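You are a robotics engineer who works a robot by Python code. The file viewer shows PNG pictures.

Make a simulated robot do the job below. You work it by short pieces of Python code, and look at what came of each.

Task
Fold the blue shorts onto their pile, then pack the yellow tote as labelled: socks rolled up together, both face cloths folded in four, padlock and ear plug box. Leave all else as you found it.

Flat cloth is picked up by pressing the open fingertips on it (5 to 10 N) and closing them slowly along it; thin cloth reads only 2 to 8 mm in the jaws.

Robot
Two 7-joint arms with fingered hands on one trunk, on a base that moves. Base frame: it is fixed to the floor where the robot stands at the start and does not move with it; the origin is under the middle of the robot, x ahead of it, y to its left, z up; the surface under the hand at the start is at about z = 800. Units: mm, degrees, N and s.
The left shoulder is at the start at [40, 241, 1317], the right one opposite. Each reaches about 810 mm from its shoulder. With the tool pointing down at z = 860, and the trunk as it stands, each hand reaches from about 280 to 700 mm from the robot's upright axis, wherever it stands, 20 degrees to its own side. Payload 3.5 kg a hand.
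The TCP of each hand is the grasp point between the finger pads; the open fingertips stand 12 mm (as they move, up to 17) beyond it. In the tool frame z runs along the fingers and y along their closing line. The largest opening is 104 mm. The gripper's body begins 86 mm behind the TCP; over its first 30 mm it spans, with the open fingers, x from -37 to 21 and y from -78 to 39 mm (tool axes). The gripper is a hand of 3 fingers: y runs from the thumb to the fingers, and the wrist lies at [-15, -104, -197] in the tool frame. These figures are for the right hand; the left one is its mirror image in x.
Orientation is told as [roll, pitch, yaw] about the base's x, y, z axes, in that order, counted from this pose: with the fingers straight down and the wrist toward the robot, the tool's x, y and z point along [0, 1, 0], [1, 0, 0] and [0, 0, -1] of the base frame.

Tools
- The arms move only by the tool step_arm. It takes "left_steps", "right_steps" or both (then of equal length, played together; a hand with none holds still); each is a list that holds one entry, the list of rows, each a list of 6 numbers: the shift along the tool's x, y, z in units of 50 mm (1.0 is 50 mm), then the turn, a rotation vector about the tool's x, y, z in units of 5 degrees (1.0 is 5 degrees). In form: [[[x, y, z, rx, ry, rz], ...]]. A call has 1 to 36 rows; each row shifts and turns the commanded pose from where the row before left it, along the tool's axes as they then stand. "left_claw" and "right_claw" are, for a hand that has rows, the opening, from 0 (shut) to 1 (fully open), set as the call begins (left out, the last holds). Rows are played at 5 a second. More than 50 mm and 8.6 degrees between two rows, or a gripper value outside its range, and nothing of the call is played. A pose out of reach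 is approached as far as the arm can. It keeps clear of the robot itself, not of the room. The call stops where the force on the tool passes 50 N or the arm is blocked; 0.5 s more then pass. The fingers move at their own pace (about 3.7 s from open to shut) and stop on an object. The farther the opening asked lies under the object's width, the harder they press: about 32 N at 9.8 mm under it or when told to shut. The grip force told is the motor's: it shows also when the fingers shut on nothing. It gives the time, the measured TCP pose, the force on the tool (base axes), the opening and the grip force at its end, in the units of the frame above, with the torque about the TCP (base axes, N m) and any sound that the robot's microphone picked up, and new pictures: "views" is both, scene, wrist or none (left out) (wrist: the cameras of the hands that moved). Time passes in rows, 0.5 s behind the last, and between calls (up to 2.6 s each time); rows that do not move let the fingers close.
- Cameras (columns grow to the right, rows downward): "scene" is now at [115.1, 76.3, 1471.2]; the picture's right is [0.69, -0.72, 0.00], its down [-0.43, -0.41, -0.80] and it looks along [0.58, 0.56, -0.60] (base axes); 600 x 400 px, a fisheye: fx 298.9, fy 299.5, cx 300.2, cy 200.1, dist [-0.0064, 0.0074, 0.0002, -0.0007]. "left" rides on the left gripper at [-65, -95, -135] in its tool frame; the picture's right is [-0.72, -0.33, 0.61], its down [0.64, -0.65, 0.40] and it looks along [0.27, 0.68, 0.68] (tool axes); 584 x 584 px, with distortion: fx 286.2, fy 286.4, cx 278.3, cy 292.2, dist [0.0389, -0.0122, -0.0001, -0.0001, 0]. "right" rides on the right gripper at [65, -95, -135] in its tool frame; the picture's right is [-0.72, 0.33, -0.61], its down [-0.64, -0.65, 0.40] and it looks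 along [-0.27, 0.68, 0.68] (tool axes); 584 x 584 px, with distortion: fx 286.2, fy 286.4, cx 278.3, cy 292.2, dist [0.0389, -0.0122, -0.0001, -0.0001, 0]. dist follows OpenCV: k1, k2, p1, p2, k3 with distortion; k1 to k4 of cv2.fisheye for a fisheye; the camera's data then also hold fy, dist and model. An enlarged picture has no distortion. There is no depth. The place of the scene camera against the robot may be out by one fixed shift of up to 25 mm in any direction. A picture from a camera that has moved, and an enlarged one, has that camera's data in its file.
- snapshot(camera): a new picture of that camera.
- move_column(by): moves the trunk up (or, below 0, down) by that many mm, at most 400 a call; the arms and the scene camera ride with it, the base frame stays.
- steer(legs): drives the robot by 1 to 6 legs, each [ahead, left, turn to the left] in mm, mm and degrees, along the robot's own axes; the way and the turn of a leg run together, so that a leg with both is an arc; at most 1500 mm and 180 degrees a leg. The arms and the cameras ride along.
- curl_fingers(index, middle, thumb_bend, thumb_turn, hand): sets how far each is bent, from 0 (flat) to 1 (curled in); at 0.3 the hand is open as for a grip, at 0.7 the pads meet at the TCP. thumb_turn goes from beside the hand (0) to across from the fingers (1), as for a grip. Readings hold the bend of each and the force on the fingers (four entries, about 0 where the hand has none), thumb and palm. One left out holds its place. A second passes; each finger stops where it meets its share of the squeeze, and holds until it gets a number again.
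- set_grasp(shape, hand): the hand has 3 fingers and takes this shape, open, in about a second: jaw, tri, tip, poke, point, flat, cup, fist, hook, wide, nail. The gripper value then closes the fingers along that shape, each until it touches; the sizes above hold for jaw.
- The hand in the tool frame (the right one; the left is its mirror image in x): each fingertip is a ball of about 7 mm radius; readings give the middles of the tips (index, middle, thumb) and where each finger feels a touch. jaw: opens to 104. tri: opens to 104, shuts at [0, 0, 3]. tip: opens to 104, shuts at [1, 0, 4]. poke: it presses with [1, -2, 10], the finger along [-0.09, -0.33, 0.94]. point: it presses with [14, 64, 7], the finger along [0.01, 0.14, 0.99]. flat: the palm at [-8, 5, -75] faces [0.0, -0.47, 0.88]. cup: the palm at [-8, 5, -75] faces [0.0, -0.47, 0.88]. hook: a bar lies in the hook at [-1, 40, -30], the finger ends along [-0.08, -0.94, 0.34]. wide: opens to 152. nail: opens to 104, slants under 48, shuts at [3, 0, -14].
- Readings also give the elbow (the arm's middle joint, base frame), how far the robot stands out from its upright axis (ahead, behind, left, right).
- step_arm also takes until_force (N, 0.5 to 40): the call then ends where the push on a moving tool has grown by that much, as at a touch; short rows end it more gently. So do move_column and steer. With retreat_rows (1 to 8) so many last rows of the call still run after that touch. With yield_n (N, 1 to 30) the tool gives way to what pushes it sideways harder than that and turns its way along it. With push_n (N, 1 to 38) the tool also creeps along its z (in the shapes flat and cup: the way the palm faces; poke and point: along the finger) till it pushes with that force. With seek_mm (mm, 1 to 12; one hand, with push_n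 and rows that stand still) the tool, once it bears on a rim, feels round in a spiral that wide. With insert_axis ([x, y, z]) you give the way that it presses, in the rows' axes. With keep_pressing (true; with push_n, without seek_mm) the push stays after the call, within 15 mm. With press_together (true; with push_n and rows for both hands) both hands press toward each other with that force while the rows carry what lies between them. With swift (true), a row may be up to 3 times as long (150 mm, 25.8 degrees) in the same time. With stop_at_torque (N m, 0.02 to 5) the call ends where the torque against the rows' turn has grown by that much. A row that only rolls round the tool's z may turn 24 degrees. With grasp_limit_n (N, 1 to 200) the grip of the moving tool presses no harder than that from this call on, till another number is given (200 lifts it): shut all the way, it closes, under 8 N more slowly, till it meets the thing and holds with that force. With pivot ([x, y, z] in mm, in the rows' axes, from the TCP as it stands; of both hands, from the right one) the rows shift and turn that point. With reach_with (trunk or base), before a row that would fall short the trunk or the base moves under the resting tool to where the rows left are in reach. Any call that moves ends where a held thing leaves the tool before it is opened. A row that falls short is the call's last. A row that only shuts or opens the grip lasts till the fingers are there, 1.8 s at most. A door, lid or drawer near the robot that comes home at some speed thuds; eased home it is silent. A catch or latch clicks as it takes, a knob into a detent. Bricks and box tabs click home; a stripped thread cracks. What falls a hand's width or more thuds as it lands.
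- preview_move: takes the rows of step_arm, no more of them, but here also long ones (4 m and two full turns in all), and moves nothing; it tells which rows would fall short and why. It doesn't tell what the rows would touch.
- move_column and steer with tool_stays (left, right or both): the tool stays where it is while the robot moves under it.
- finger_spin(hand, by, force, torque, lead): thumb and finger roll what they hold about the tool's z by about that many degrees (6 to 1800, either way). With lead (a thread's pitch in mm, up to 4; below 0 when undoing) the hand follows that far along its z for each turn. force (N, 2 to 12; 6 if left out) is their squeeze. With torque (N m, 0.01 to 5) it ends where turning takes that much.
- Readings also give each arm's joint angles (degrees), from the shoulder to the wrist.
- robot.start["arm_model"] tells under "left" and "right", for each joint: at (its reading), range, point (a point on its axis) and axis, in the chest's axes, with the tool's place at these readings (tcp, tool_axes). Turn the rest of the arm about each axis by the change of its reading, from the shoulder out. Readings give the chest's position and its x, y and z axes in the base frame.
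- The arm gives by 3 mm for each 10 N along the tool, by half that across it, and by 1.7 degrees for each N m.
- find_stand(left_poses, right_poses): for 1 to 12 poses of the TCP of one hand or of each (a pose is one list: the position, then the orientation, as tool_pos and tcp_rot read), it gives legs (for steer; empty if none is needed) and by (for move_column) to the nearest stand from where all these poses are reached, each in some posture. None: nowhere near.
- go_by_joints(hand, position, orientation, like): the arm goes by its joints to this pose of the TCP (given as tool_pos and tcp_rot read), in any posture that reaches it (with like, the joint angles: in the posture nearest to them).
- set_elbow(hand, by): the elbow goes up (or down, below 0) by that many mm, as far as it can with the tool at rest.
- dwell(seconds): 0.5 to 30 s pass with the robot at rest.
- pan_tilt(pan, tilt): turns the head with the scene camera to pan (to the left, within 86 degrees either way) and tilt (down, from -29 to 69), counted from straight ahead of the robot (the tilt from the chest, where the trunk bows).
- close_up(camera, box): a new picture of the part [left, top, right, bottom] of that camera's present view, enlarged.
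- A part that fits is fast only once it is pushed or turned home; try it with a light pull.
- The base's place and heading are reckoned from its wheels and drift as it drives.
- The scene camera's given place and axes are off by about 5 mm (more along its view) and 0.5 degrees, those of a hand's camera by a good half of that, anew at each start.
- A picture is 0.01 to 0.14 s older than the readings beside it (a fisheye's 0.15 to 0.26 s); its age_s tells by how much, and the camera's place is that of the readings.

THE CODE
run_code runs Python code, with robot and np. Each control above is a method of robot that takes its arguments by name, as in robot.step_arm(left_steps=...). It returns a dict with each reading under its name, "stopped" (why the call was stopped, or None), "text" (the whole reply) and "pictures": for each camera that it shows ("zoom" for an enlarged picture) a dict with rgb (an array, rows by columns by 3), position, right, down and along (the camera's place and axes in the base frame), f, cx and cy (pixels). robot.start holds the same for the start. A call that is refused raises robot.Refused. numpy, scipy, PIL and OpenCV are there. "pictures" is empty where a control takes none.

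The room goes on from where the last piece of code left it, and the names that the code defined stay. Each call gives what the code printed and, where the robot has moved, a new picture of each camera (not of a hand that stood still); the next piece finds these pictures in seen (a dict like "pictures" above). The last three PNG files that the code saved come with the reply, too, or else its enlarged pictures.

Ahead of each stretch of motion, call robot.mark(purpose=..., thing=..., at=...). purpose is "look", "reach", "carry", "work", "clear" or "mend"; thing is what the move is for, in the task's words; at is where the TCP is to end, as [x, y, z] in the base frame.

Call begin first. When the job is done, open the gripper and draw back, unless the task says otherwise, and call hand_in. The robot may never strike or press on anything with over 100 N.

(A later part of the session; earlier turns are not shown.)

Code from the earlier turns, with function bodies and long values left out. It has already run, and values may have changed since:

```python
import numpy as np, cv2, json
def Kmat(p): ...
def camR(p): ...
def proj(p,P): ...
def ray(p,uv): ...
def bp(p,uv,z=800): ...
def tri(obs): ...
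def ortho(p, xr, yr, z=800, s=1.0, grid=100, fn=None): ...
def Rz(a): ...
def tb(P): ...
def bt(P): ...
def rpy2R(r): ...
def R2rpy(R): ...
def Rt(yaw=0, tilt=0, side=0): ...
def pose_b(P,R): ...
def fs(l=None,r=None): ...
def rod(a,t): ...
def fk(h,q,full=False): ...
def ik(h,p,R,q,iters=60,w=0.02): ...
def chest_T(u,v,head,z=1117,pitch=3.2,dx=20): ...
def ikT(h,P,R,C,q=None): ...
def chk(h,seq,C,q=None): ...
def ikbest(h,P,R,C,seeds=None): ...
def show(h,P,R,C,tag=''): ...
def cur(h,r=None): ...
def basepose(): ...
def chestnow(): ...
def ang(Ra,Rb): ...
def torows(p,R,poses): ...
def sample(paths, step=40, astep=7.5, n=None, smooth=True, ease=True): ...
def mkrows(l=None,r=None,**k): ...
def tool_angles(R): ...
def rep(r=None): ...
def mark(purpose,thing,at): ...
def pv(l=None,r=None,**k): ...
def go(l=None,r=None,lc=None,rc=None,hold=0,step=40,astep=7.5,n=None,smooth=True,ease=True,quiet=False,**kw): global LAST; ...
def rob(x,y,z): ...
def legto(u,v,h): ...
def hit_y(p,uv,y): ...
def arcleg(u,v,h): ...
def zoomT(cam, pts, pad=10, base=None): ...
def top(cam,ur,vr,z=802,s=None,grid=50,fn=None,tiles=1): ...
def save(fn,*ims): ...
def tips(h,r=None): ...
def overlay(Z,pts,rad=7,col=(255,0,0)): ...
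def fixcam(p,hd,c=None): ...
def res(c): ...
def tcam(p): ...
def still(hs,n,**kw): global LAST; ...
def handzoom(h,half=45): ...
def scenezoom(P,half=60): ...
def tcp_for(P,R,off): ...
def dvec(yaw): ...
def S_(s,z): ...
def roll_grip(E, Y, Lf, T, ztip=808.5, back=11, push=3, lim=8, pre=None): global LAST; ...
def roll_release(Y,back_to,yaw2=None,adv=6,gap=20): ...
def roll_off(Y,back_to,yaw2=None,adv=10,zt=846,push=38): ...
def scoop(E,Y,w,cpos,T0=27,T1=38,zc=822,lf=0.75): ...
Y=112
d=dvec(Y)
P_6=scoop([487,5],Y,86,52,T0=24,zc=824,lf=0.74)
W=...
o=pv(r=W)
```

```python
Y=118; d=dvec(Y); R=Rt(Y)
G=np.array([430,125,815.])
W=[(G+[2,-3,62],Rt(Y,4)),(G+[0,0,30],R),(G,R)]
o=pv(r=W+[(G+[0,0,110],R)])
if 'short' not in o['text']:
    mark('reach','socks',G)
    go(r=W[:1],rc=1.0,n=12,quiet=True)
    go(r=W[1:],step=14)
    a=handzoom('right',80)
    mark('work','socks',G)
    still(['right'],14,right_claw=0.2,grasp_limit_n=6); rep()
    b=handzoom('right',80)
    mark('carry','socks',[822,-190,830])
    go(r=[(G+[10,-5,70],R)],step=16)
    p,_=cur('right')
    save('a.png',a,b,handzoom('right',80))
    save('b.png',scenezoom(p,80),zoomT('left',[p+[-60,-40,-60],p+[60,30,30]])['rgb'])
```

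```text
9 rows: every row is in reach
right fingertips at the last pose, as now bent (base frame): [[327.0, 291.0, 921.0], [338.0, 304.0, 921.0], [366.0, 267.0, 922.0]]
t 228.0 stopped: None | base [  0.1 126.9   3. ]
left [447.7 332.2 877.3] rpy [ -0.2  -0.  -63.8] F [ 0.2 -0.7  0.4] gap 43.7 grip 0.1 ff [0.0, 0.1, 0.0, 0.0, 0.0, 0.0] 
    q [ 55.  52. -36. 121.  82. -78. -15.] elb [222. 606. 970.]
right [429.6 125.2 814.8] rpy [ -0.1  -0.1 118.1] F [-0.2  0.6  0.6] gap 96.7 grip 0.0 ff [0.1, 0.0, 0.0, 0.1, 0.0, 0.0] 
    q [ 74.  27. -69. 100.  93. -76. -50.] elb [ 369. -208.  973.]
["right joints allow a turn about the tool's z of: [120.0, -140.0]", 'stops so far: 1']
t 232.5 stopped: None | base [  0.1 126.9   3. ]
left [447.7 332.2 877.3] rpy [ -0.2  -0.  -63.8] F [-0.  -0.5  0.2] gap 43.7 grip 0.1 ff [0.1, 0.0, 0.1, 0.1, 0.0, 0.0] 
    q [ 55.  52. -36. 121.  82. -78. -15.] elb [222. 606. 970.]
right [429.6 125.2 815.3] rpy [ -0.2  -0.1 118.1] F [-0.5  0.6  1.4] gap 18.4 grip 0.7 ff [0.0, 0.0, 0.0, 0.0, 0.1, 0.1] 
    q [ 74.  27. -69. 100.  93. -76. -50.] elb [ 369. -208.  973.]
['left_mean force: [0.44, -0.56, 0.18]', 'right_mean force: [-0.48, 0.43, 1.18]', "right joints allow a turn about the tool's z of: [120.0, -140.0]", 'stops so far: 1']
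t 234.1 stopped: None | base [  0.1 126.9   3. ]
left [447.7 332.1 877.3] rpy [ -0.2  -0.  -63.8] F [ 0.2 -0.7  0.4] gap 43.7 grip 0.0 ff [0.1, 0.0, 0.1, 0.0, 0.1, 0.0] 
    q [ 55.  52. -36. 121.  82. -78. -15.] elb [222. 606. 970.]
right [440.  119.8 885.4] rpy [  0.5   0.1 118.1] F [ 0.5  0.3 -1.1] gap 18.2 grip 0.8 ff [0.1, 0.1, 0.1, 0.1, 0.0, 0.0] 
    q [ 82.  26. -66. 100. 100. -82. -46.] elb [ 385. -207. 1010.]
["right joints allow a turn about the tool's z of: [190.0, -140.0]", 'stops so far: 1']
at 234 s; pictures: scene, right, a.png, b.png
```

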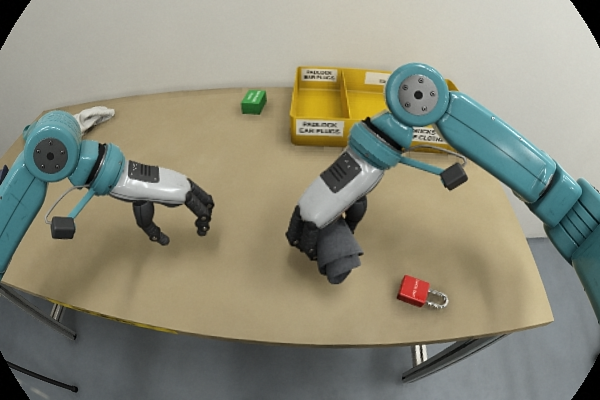

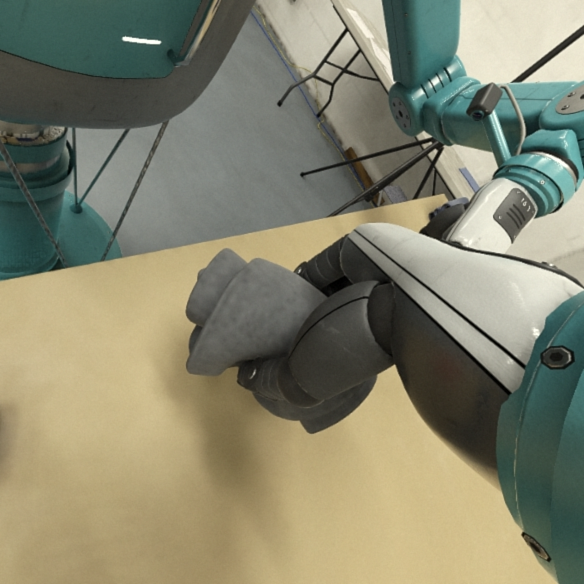

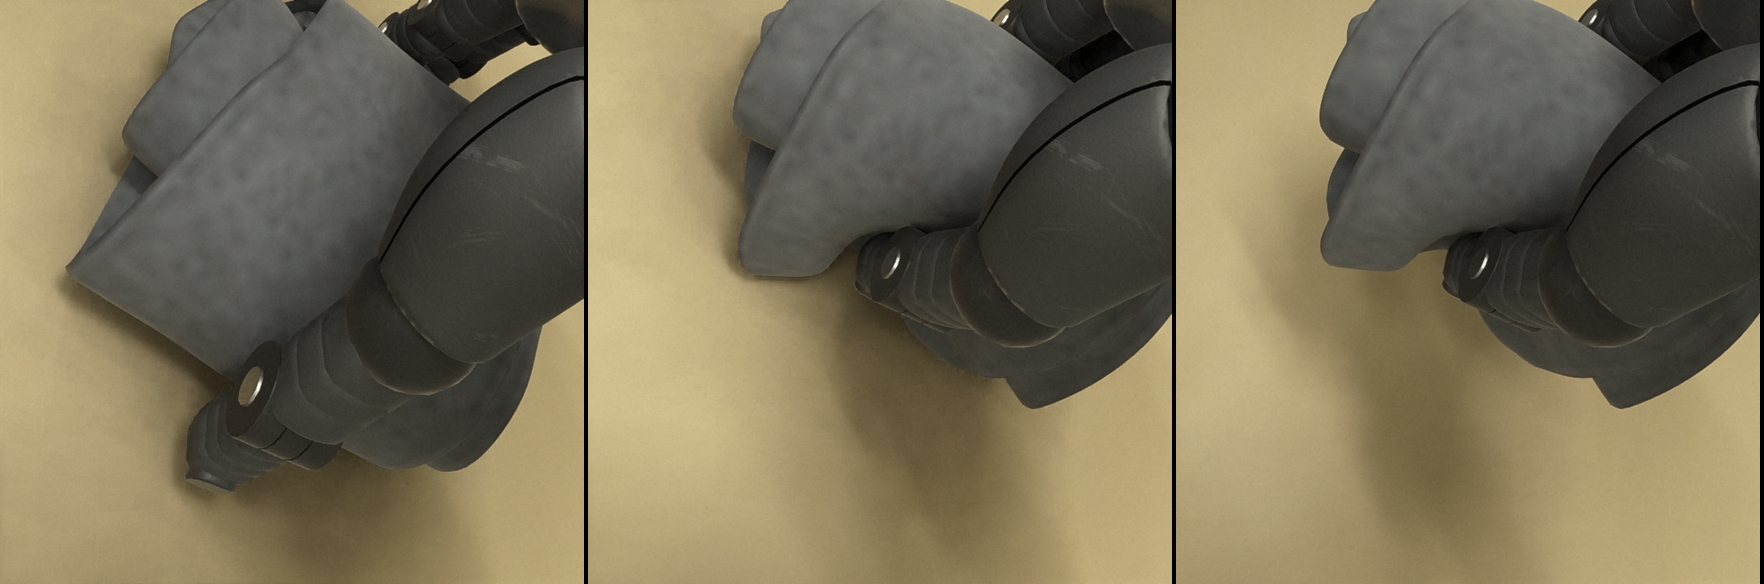

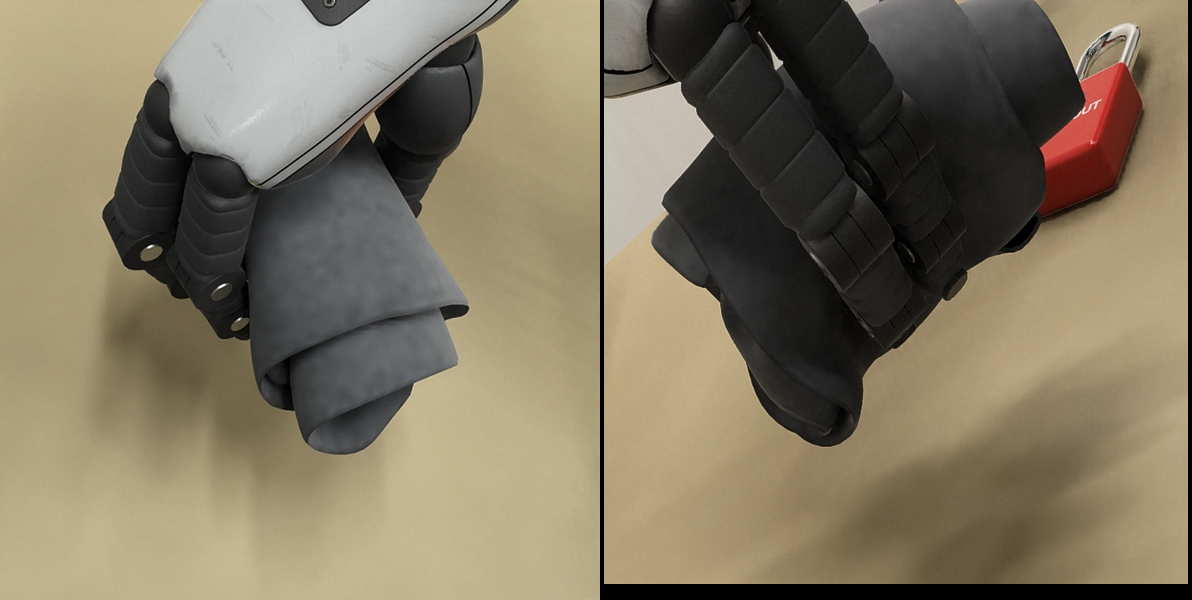

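```python
W=[([500,70,930],Rt(80)),([660,-10,945],Rt(8))]
o=pv(r=W)
if 'short' not in o['text']:
    go(r=W,quiet=True)
    LAST=robot.steer(legs=[arcleg(95,-10,0)]); rep()
    save('a.png',top('scene',(700,1100),(-330,260),s=1.9,z=803,tiles=2))
    save('b.png',top('scene',(700,1100),(-330,260),s=1.9,z=880,tiles=2))
```

```text
17 rows: every row is in reach
right fingertips at the last pose, as now bent (base frame): [[624.0, 261.0, 942.0], [631.0, 245.0, 942.0], [596.0, 237.0, 942.0]]
t 244.2 stopped: None | base [ 91.5 -10.    0. ]
left [549.1 174.1 877.1] rpy [ -0.2   0.  -66.8] F [ 0.2 -0.4  0.2] gap 43.7 grip 0.1 ff [0.1, 0.0, 0.1, 0.1, 0.1, 0.0] 
    q [ 55.  52. -36. 121.  82. -78. -15.] elb [339. 460. 970.]
right [ 742.9 -178.3  945.3] rpy [ 0.1 -0.1  5.1] F [0.5 0.9 0.4] gap 18.1 grip 0.5 ff [0.0, 0.1, 0.0, 0.0, 0.1, 0.0] 
    q [ 92.  34. -66.  89.  54. -81.  45.] elb [ 454. -397. 1063.]
['stops so far: 1']
at 244 s; pictures: scene, right, left, a.png, b.png
```

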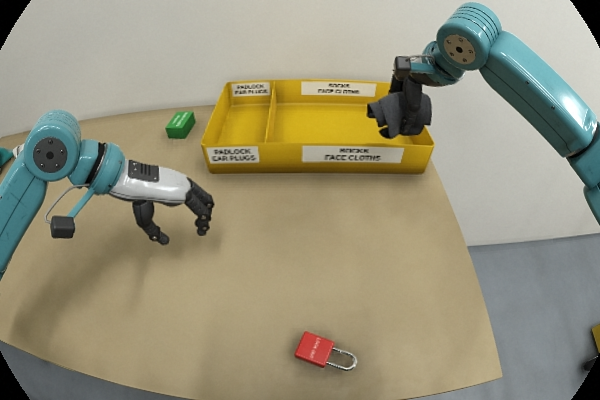

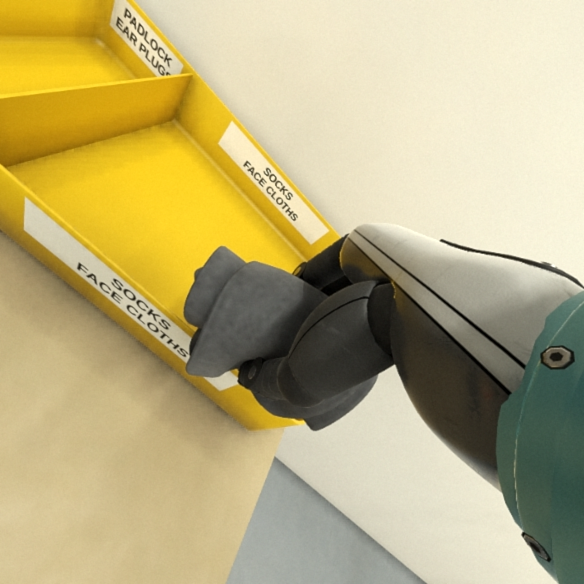

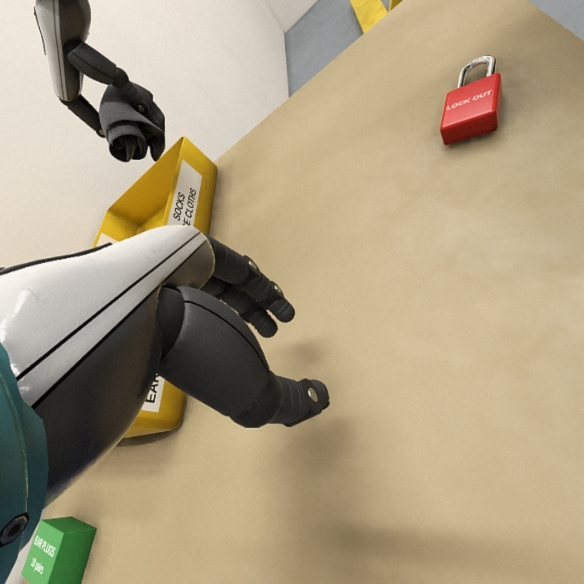

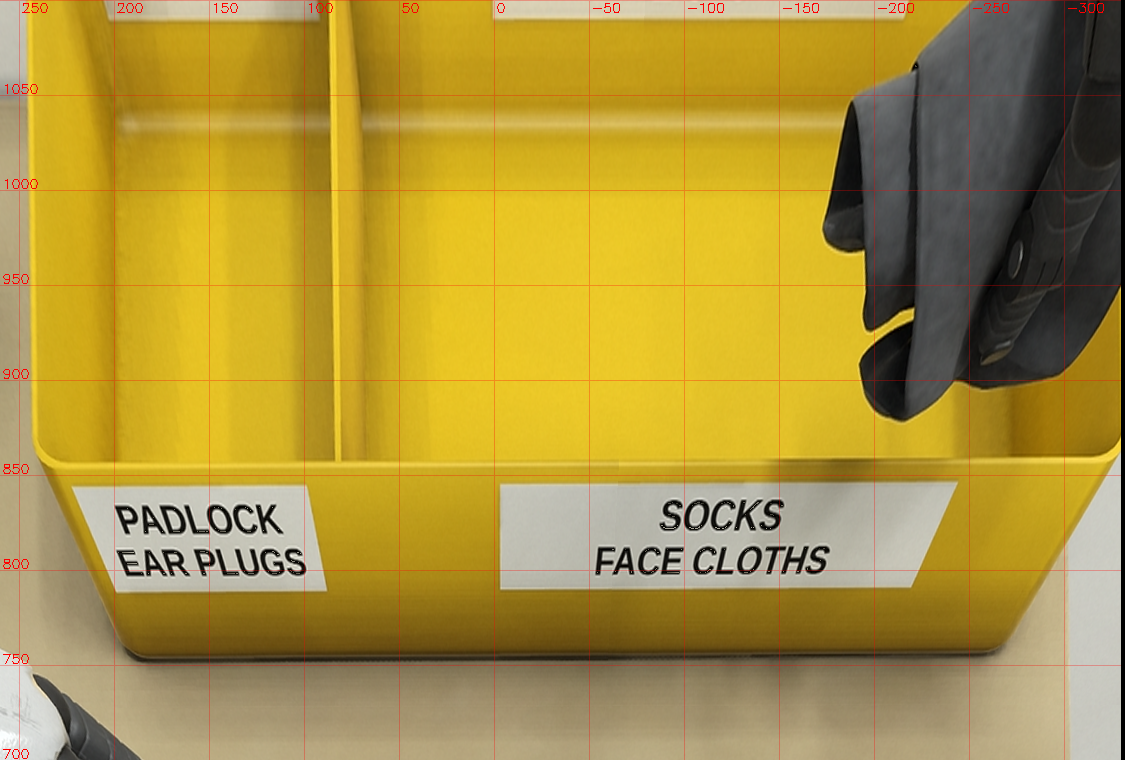

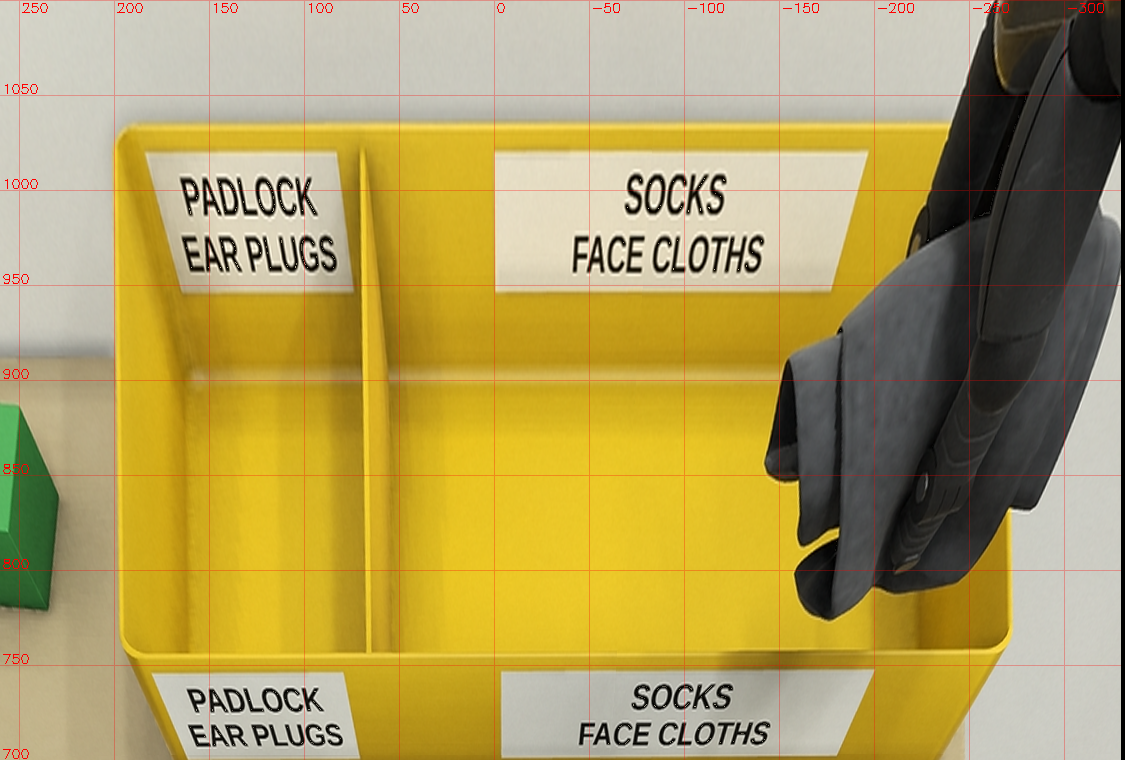

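```python
p,_=cur('right')
save('c.png',zoomT('left',[p+[-50,60,-25],p+[50,60,65]])['rgb'])
R=Rt(0); G=np.array([834,-188,821.])
W=[([812,-186,935],R),([833,-188,885],R),(G+[0,0,6],R)]
o=pv(r=W)
if 'short' not in o['text']:
    mark('carry','socks',G)
    go(r=W,step=22,quiet=True)
    go(r=[(G-[0,0,2],R)],n=3,ease=False,until_force=3)
    still(['right'],13,right_claw=0.88); rep()
    save('a.png',handzoom('right',90),scenezoom(G,90))
```

```text
6 rows: every row is in reach
right fingertips at the last pose, as now bent (base frame): [[855.0, 162.0, 823.0], [860.0, 146.0, 823.0], [825.0, 143.0, 824.0]]
t 247.5 stopped: None | base [ 91.4 -10.1   0. ]
left [548.7 174.3 877.2] rpy [ -0.2   0.  -66.8] F [-0.  -0.5  0.2] gap 43.7 grip 0.1 ff [0.0, 0.2, 0.0, 0.0, 0.0, 0.1] 
    q [ 55.  53. -36. 121.  82. -78. -15.] elb [339. 460. 969.]
right [ 833.5 -187.5  819.1] rpy [ 0.3  0.1 -0. ] F [0.8 1.1 1.4] gap 17.9 grip 1.0 ff [0.0, 0.0, 0.0, 0.0, 0.0, 0.1] 
    q [ 86.  19. -70.  52.  48. -59.  36.] elb [ 476. -321. 1023.]
["right joints allow a turn about the tool's z of: [40.0, -40.0]", 'stops so far: 1']
t 250.9 stopped: None | base [ 91.4 -10.1   0. ]
left [548.8 174.2 877.3] rpy [ -0.2   0.  -66.8] F [ 0.3 -0.4  0.3] gap 43.7 grip 0.0 ff [0.1, 0.0, 0.0, 0.1, 0.0, 0.1] 
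    q [ 55.  53. -36. 121.  82. -78. -15.] elb [339. 460. 969.]
right [ 833.5 -187.6  819.1] rpy [ 0.3  0.1 -0. ] F [0.8 0.8 0.7] gap 89.7 grip 0.1 ff [0.1, 0.1, 0.0, 0.1, 0.0, 0.0] 
    q [ 86.  19. -70.  52.  48. -59.  36.] elb [ 476. -321. 1023.]
['left_mean force: [0.45, -0.24, 0.28]', 'right_mean force: [0.46, 0.98, 0.8]', "right joints allow a turn about the tool's z of: [40.0, -40.0]", 'stops so far: 1']
at 251 s; pictures: scene, right, c.png, a.png
```

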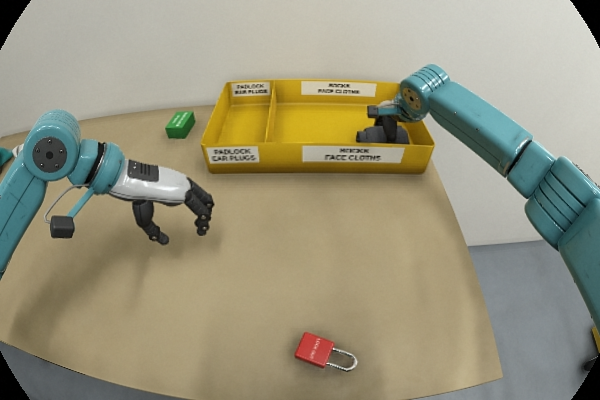

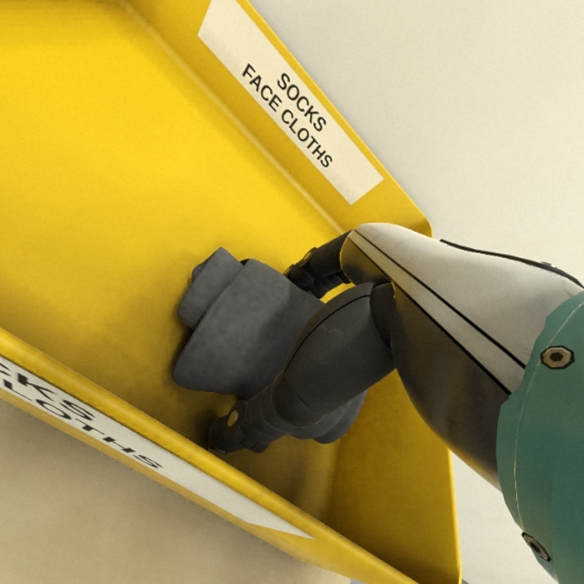

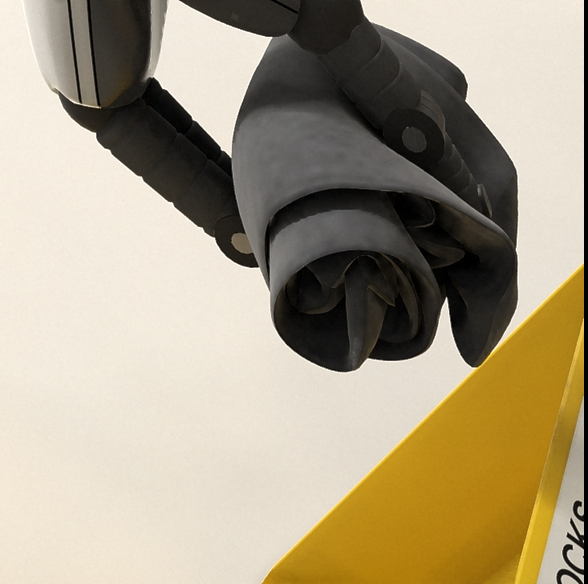

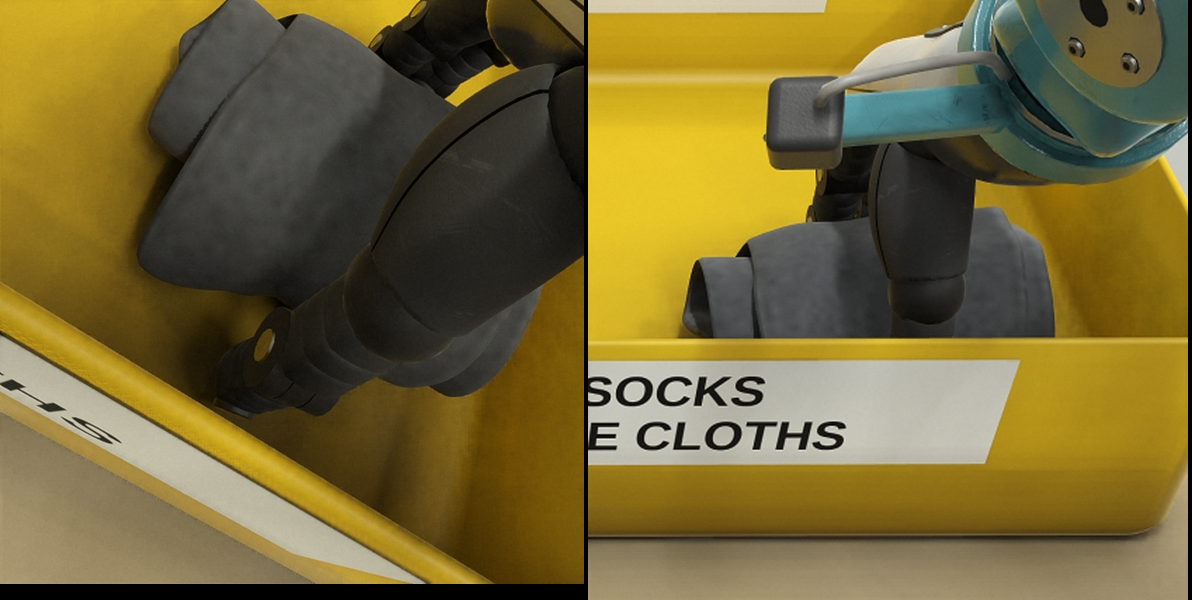

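```python
mark('clear','socks',[640,-200,970])
PR=[([835,-188,900],Rt(0)),([815,-188,950],Rt(0)),([680,-200,975],Rt(15))]
PL=[([555,178,910],Rt(-60)),([590,190,950],Rt(-45)),([660,200,975],Rt(-15))]
o=pv(l=PL,r=PR)
if 'short' not in o['text']:
    go(l=PL,r=PR,step=25,rc=None)
    save('a.png',scenezoom([834,-188,830],90),zoomT('right',[[780,-260,800],[890,-110,860]])['rgb'],zoomT('left',[[780,-260,800],[890,-110,860]])['rgb'])
```

```text
10 rows: every row is in reach
left fingertips at the last pose, as now bent (base frame): [[560.0, 438.0, 971.0], [558.0, 455.0, 971.0], [501.0, 436.0, 972.0]]
right fingertips at the last pose, as now bent (base frame): [[743.0, 116.0, 970.0], [754.0, 102.0, 970.0], [663.0, 47.0, 971.0]]
t 254.0 stopped: None | base [ 91.4 -10.1   0. ]
left [660.2 200.  975.1] rpy [  0.   -0.2 -15. ] F [-0.5 -0.1  0.3] gap 43.7 grip 0.0 ff [0.0, 0.1, 0.0, 0.0, 0.1, 0.1] 
    q [ 77.  42. -40. 110.  56. -95.  33.] elb [ 412.  417. 1015.]
right [ 680.2 -200.4  973.9] rpy [-0.1 -0.1 14.8] F [0.5 1.3 0.5] gap 89.7 grip 0.0 ff [0.1, 0.0, 0.0, 0.0, 0.0, 0.1] 
    q [ 92.  45. -62. 105.  63. -84.  40.] elb [ 421. -446. 1069.]
["left joints allow a turn about the tool's z of: [120.0, -160.0]", "right joints allow a turn about the tool's z of: [150.0, -110.0]", 'stops so far: 1']
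at 254 s; pictures: scene, right, left, a.png
```

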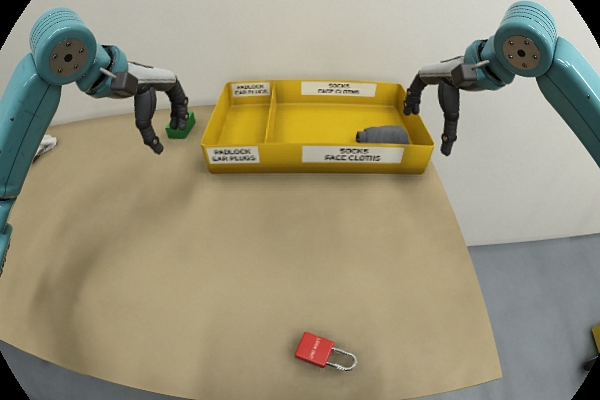

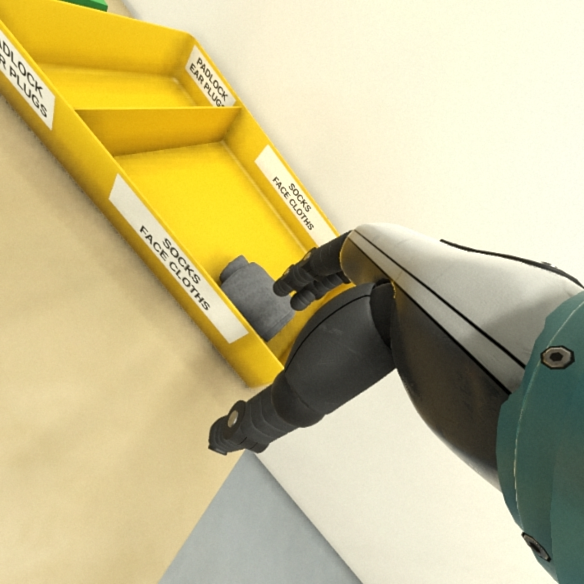

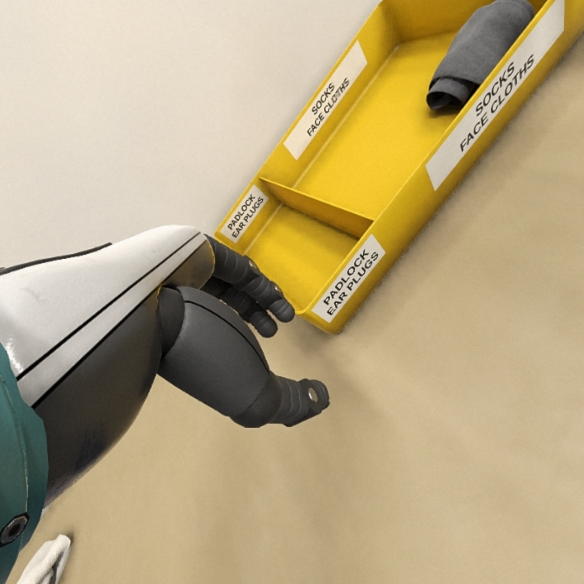

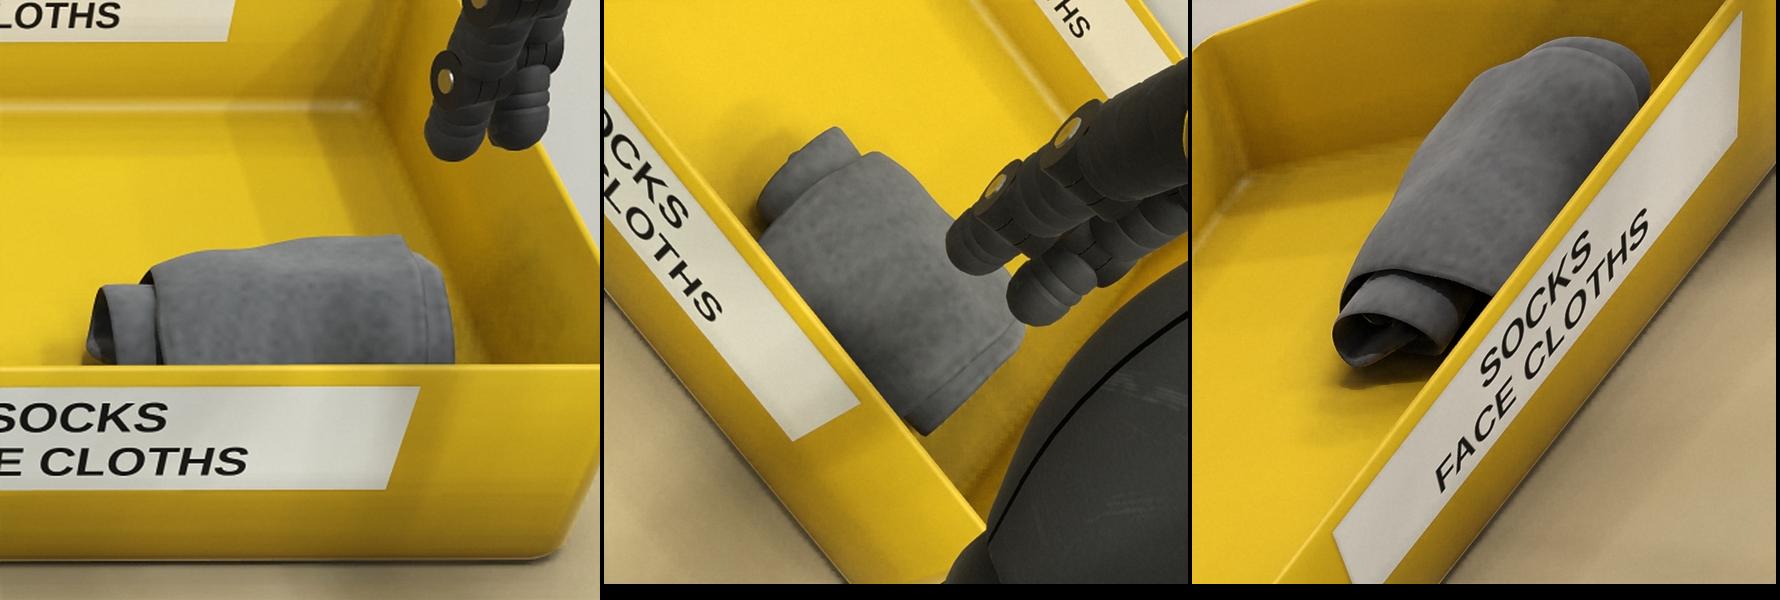

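```python
mark('reach','face cloths',[690,1030,975])
LAST=robot.steer(legs=[arcleg(112,825,0)]); rep()
save('a.png',top('scene',(680,1080),(720,1300),s=2,tiles=2,z=805))
BOX=[[740,740,800],[1000,1000,860],[740,1000,800],[1000,740,860]]
ZW={c:zoomT(c,BOX,pad=0) for c in('scene','left','right')}
save('b.png',*[ZW[c]['rgb'] for c in('left','scene','right')])
```

```text
t 258.6 stopped: None | base [100.4 805.    1.3]
left [ 664.2 1032.8  975.5] rpy [  0.   -0.2 -13.7] F [ 0.4 -0.6 -0.2] gap 43.7 grip 0.1 ff [0.0, 0.1, 0.0, 0.0, 0.1, 0.1] 
    q [ 77.  42. -40. 110.  56. -95.  33.] elb [ 410. 1244. 1015.]
right [693.6 633.4 974.1] rpy [-0.1  0.  16.2] F [0.2 0.6 0. ] gap 89.7 grip 0.1 ff [0.1, 0.1, 0.0, 0.1, 0.0, 0.0] 
    q [ 92.  45. -62. 105.  63. -84.  40.] elb [ 441.  382. 1069.]
['stops so far: 1']
at 259 s; pictures: scene, right, left, a.png, b.png
```

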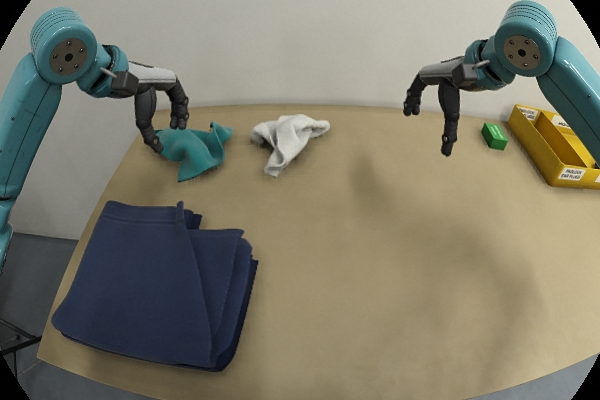

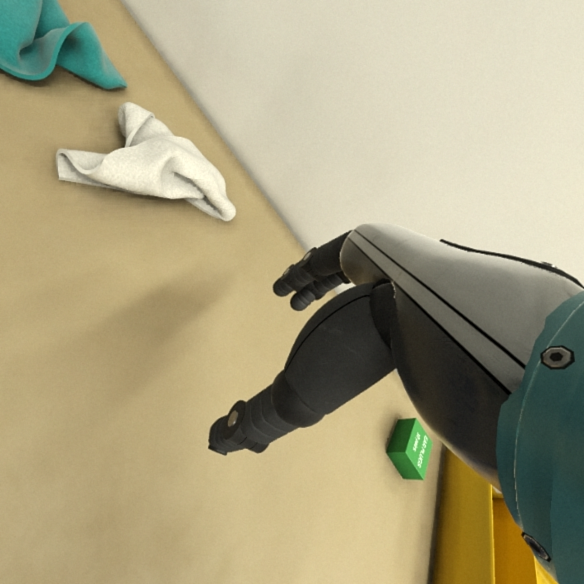

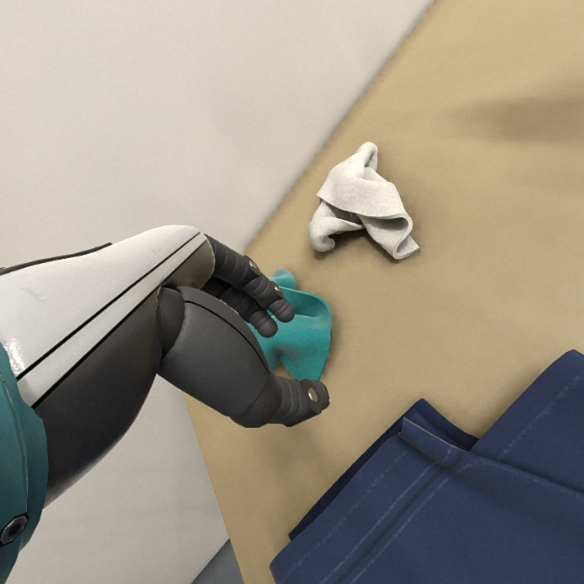

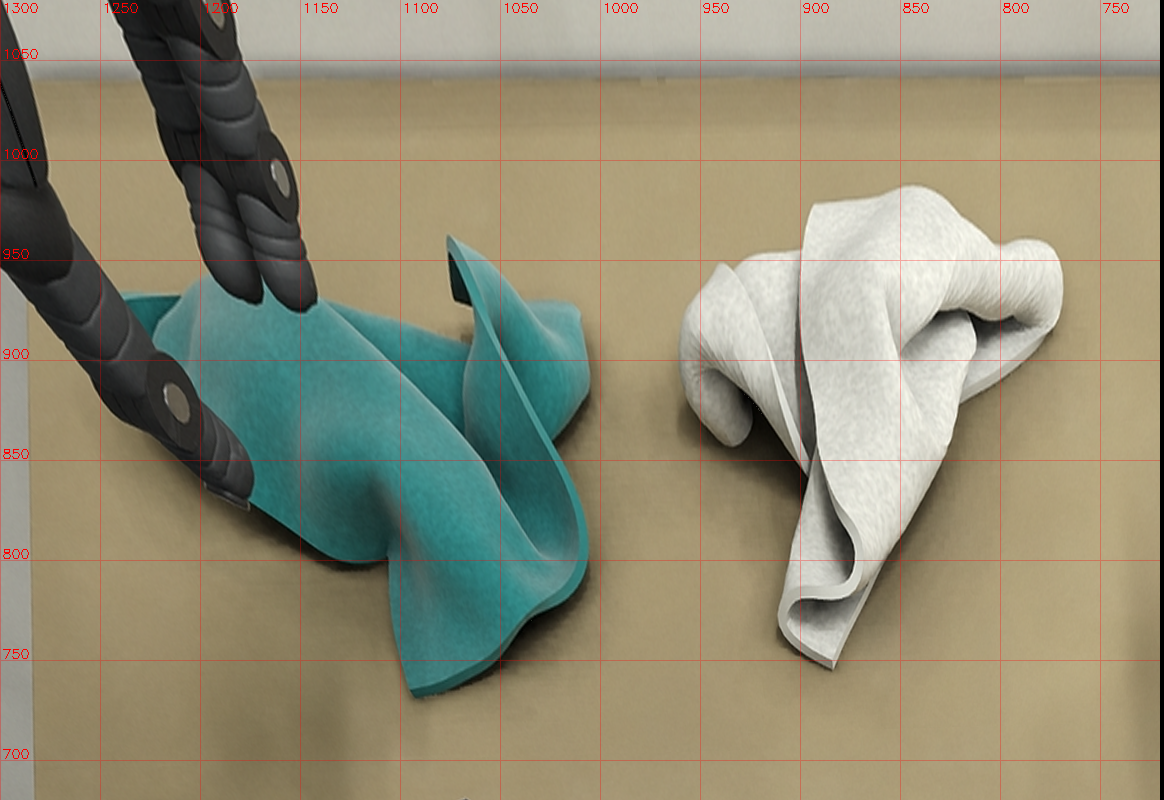

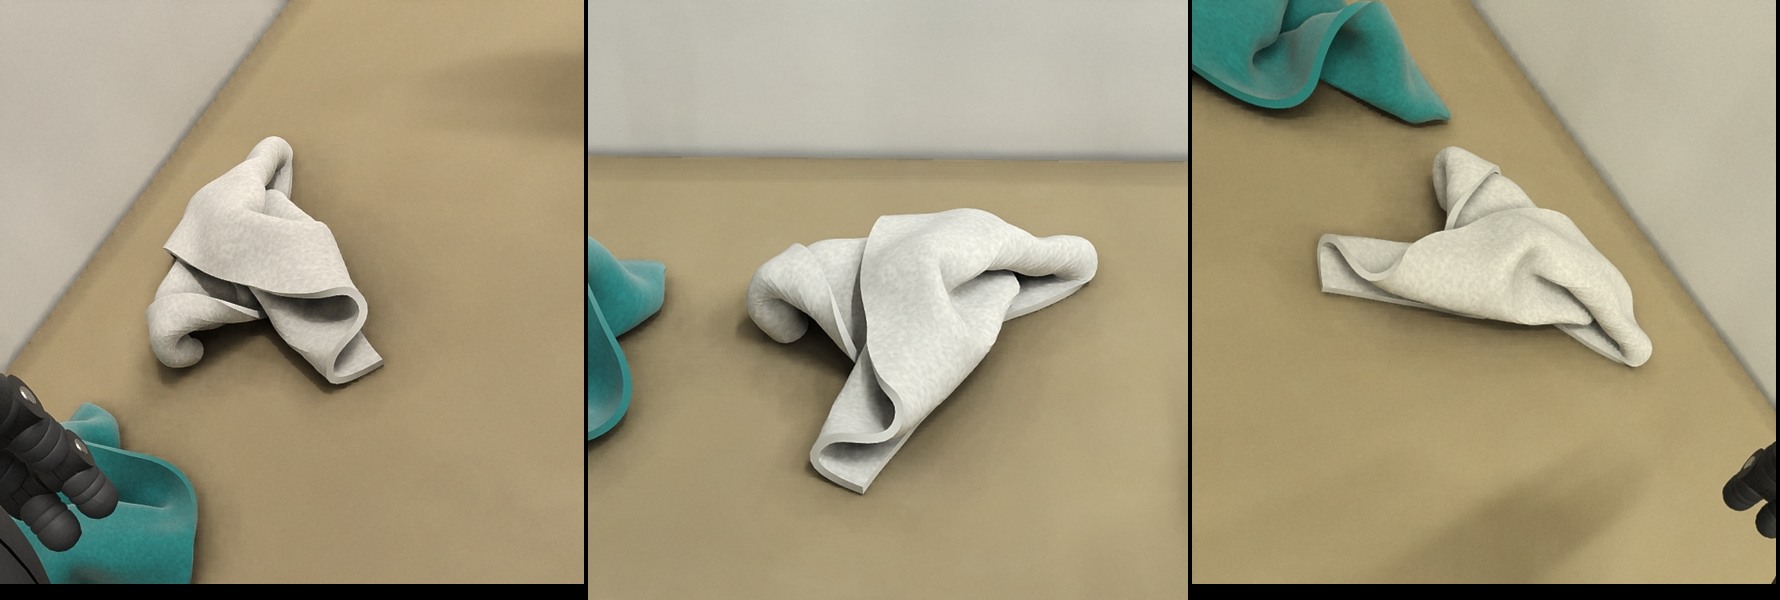

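```python
BOX=[[745,800,800],[940,960,850],[745,930,800],[930,780,850]]
ZW={c:zoomT(c,BOX,pad=2) for c in('scene','left','right')}
ZW1={c:zoomT(c,[[740,860,800],[800,915,835]],pad=4) for c in('scene','left','right')}
save('a.png',*[ZW[c]['rgb'] for c in('left','scene','right')])
save('b.png',*[ZW1[c]['rgb'] for c in('left','scene','right')])
```

```text
at 259 s; pictures: a.png, b.png
```

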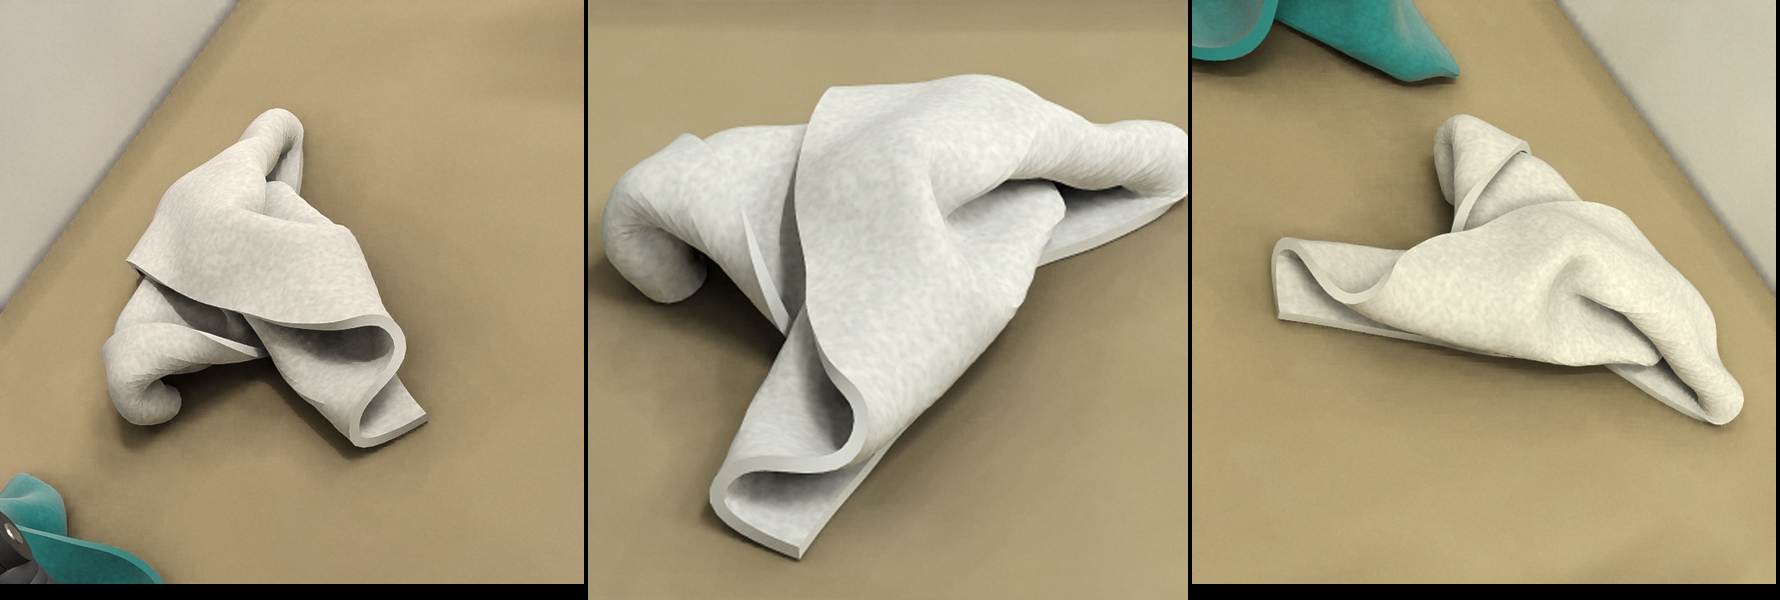

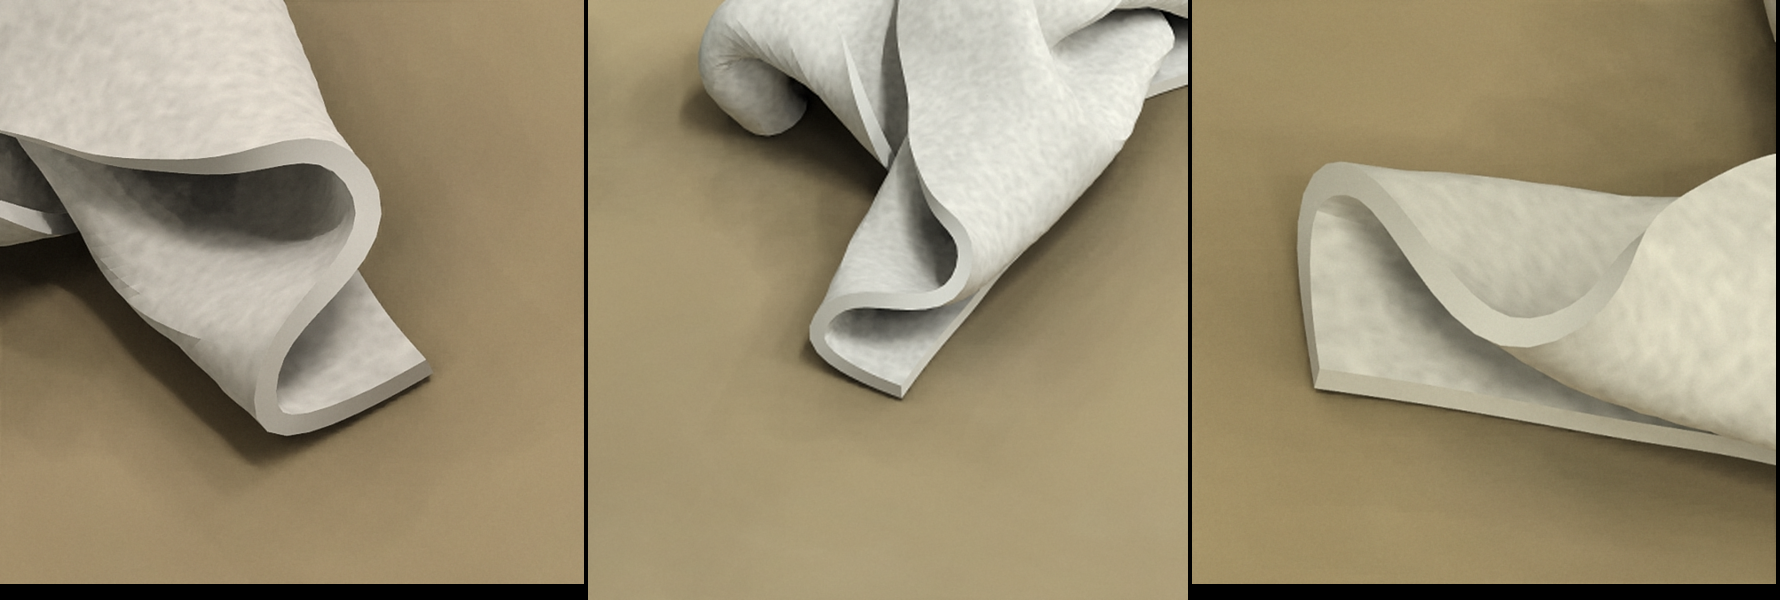

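```python
print('W1',tri([(ZW1['left'],[426,360]),(ZW1['scene'],[901-588,385]),(ZW1['right'],[1319-1192,369])]))
print('W2',tri([(ZW['left'],[127,260]),(ZW['scene'],[829-588,87])]))
def edge3d(A,pa,B,pb):
    # points of curve pa in camera A, matched on polyline pb of camera B
    pb=np.array(pb,float); t=np.linspace(0,len(pb)-1,400); pbb=np.stack([np.interp(t,np.arange(len(pb)),pb[:,k]) for k in(0,1)],1)
    out=[]
    for a in pa:
        best=min((sum(r),tuple(X)) for X,r in (tri([(A,a),(B,b)]) for b in pbb[::2]))
        out.append(best[1]+(best[0],))
    return np.array(out)
E=edge3d(ZW['scene'],[[829-588,87],[808-588,125],[798-588,200],[806-588,270],[812-588,330],[850-588,385],[862-588,420]],ZW['left'],[[127,260],[160,283],[200,303],[240,313],[300,322],[350,322],[385,322],[400,340],[398,362]])
print(E)
BOX=[[730,1000,800],[960,1240,850],[730,1200,800],[950,1000,860]]
ZT={c:zoomT(c,BOX,pad=2) for c in('scene','left','right')}
save('a.png',*[ZT[c]['rgb'] for c in('left','scene','right')])
```

```text
W1 (array([745.5, 884.1, 808.1]), [1.4, 1.1, 0.4])
W2 (array([913.1, 886.5, 844.3]), [1.1, 1.1])
[[913.1 886.5 844.3   2.2]
 [889.5 890.7 847.2   0.4]
 [859.4 891.4 841.3   0. ]
 [832.6 887.1 836.1   0. ]
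 [801.4 882.6 838.9   0.2]
 [791.  871.7 828.2   0. ]
 [773.2 867.  830.8   0.2]]
at 259 s; pictures: a.png
```

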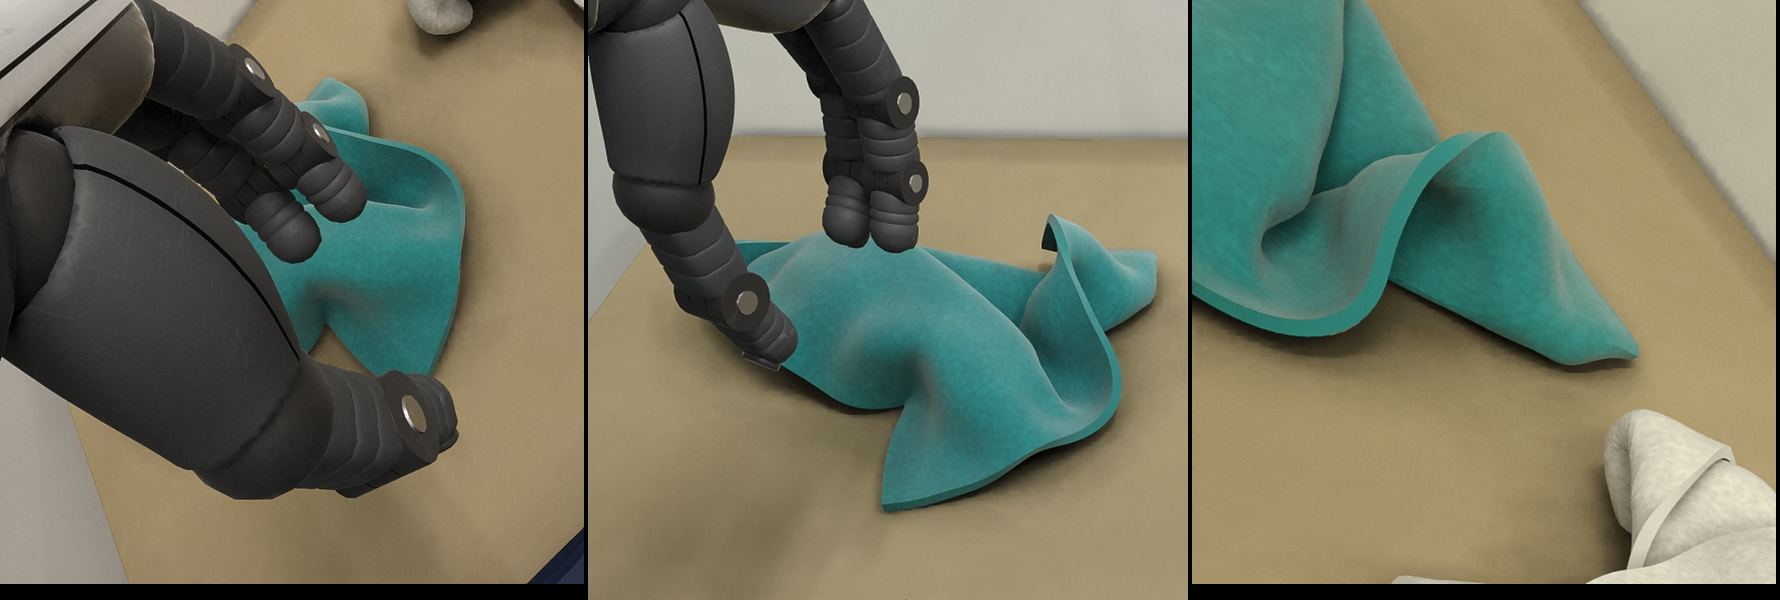

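```python
YA=-28; dA=dvec(YA); A0=np.array([733,1093,0.])
G=A0+dA*21+[0,0,824]; R=Rt(YA,4)
W=[(G+[-15,-8,60],Rt(-24,3)),(G,R)]
o=pv(l=W)
if 'short' not in o['text']:
    mark('reach','teal face cloth',G)
    go(l=W,lc=0.31,step=25)
    save('a.png',top('left',(700,820),(1020,1140),s=5,z=806,grid=20),top('scene',(700,820),(1020,1140),s=5,z=806,grid=20))
    print(tips('left'))
```

```text
6 rows: every row is in reach
left fingertips at the last pose, as now bent (base frame): [[301.0, 1281.0, 822.0], [303.0, 1298.0, 822.0], [243.0, 1293.0, 819.0]]
t 260.7 stopped: None | base [100.4 805.3   1.3]
left [ 751.3 1083.8  823.4] rpy [  0.1  -4.  -28. ] F [-0.2 -0.7  0.5] gap 31.2 grip 0.0 ff [0.0, 0.1, 0.0, 0.1, 0.0, 0.1] 
    q [ 64.  39. -41.  81.  60. -63.  -6.] elb [ 391. 1235.  962.]
right [693.6 634.1 974.2] rpy [-0.1  0.  16.2] F [0.4 0.8 0.5] gap 89.7 grip 0.0 ff [0.0, 0.1, 0.1, 0.0, 0.0, 0.0] 
    q [ 92.  45. -62. 105.  63. -84.  40.] elb [ 441.  382. 1069.]
["left joints allow a turn about the tool's z of: [60.0, -140.0]", 'stops so far: 1']
[[ 769.1 1067.5  821.4]
 [ 778.2 1081.8  821.7]
 [ 730.5 1095.   818.1]]
at 261 s; pictures: scene, left, a.png
```

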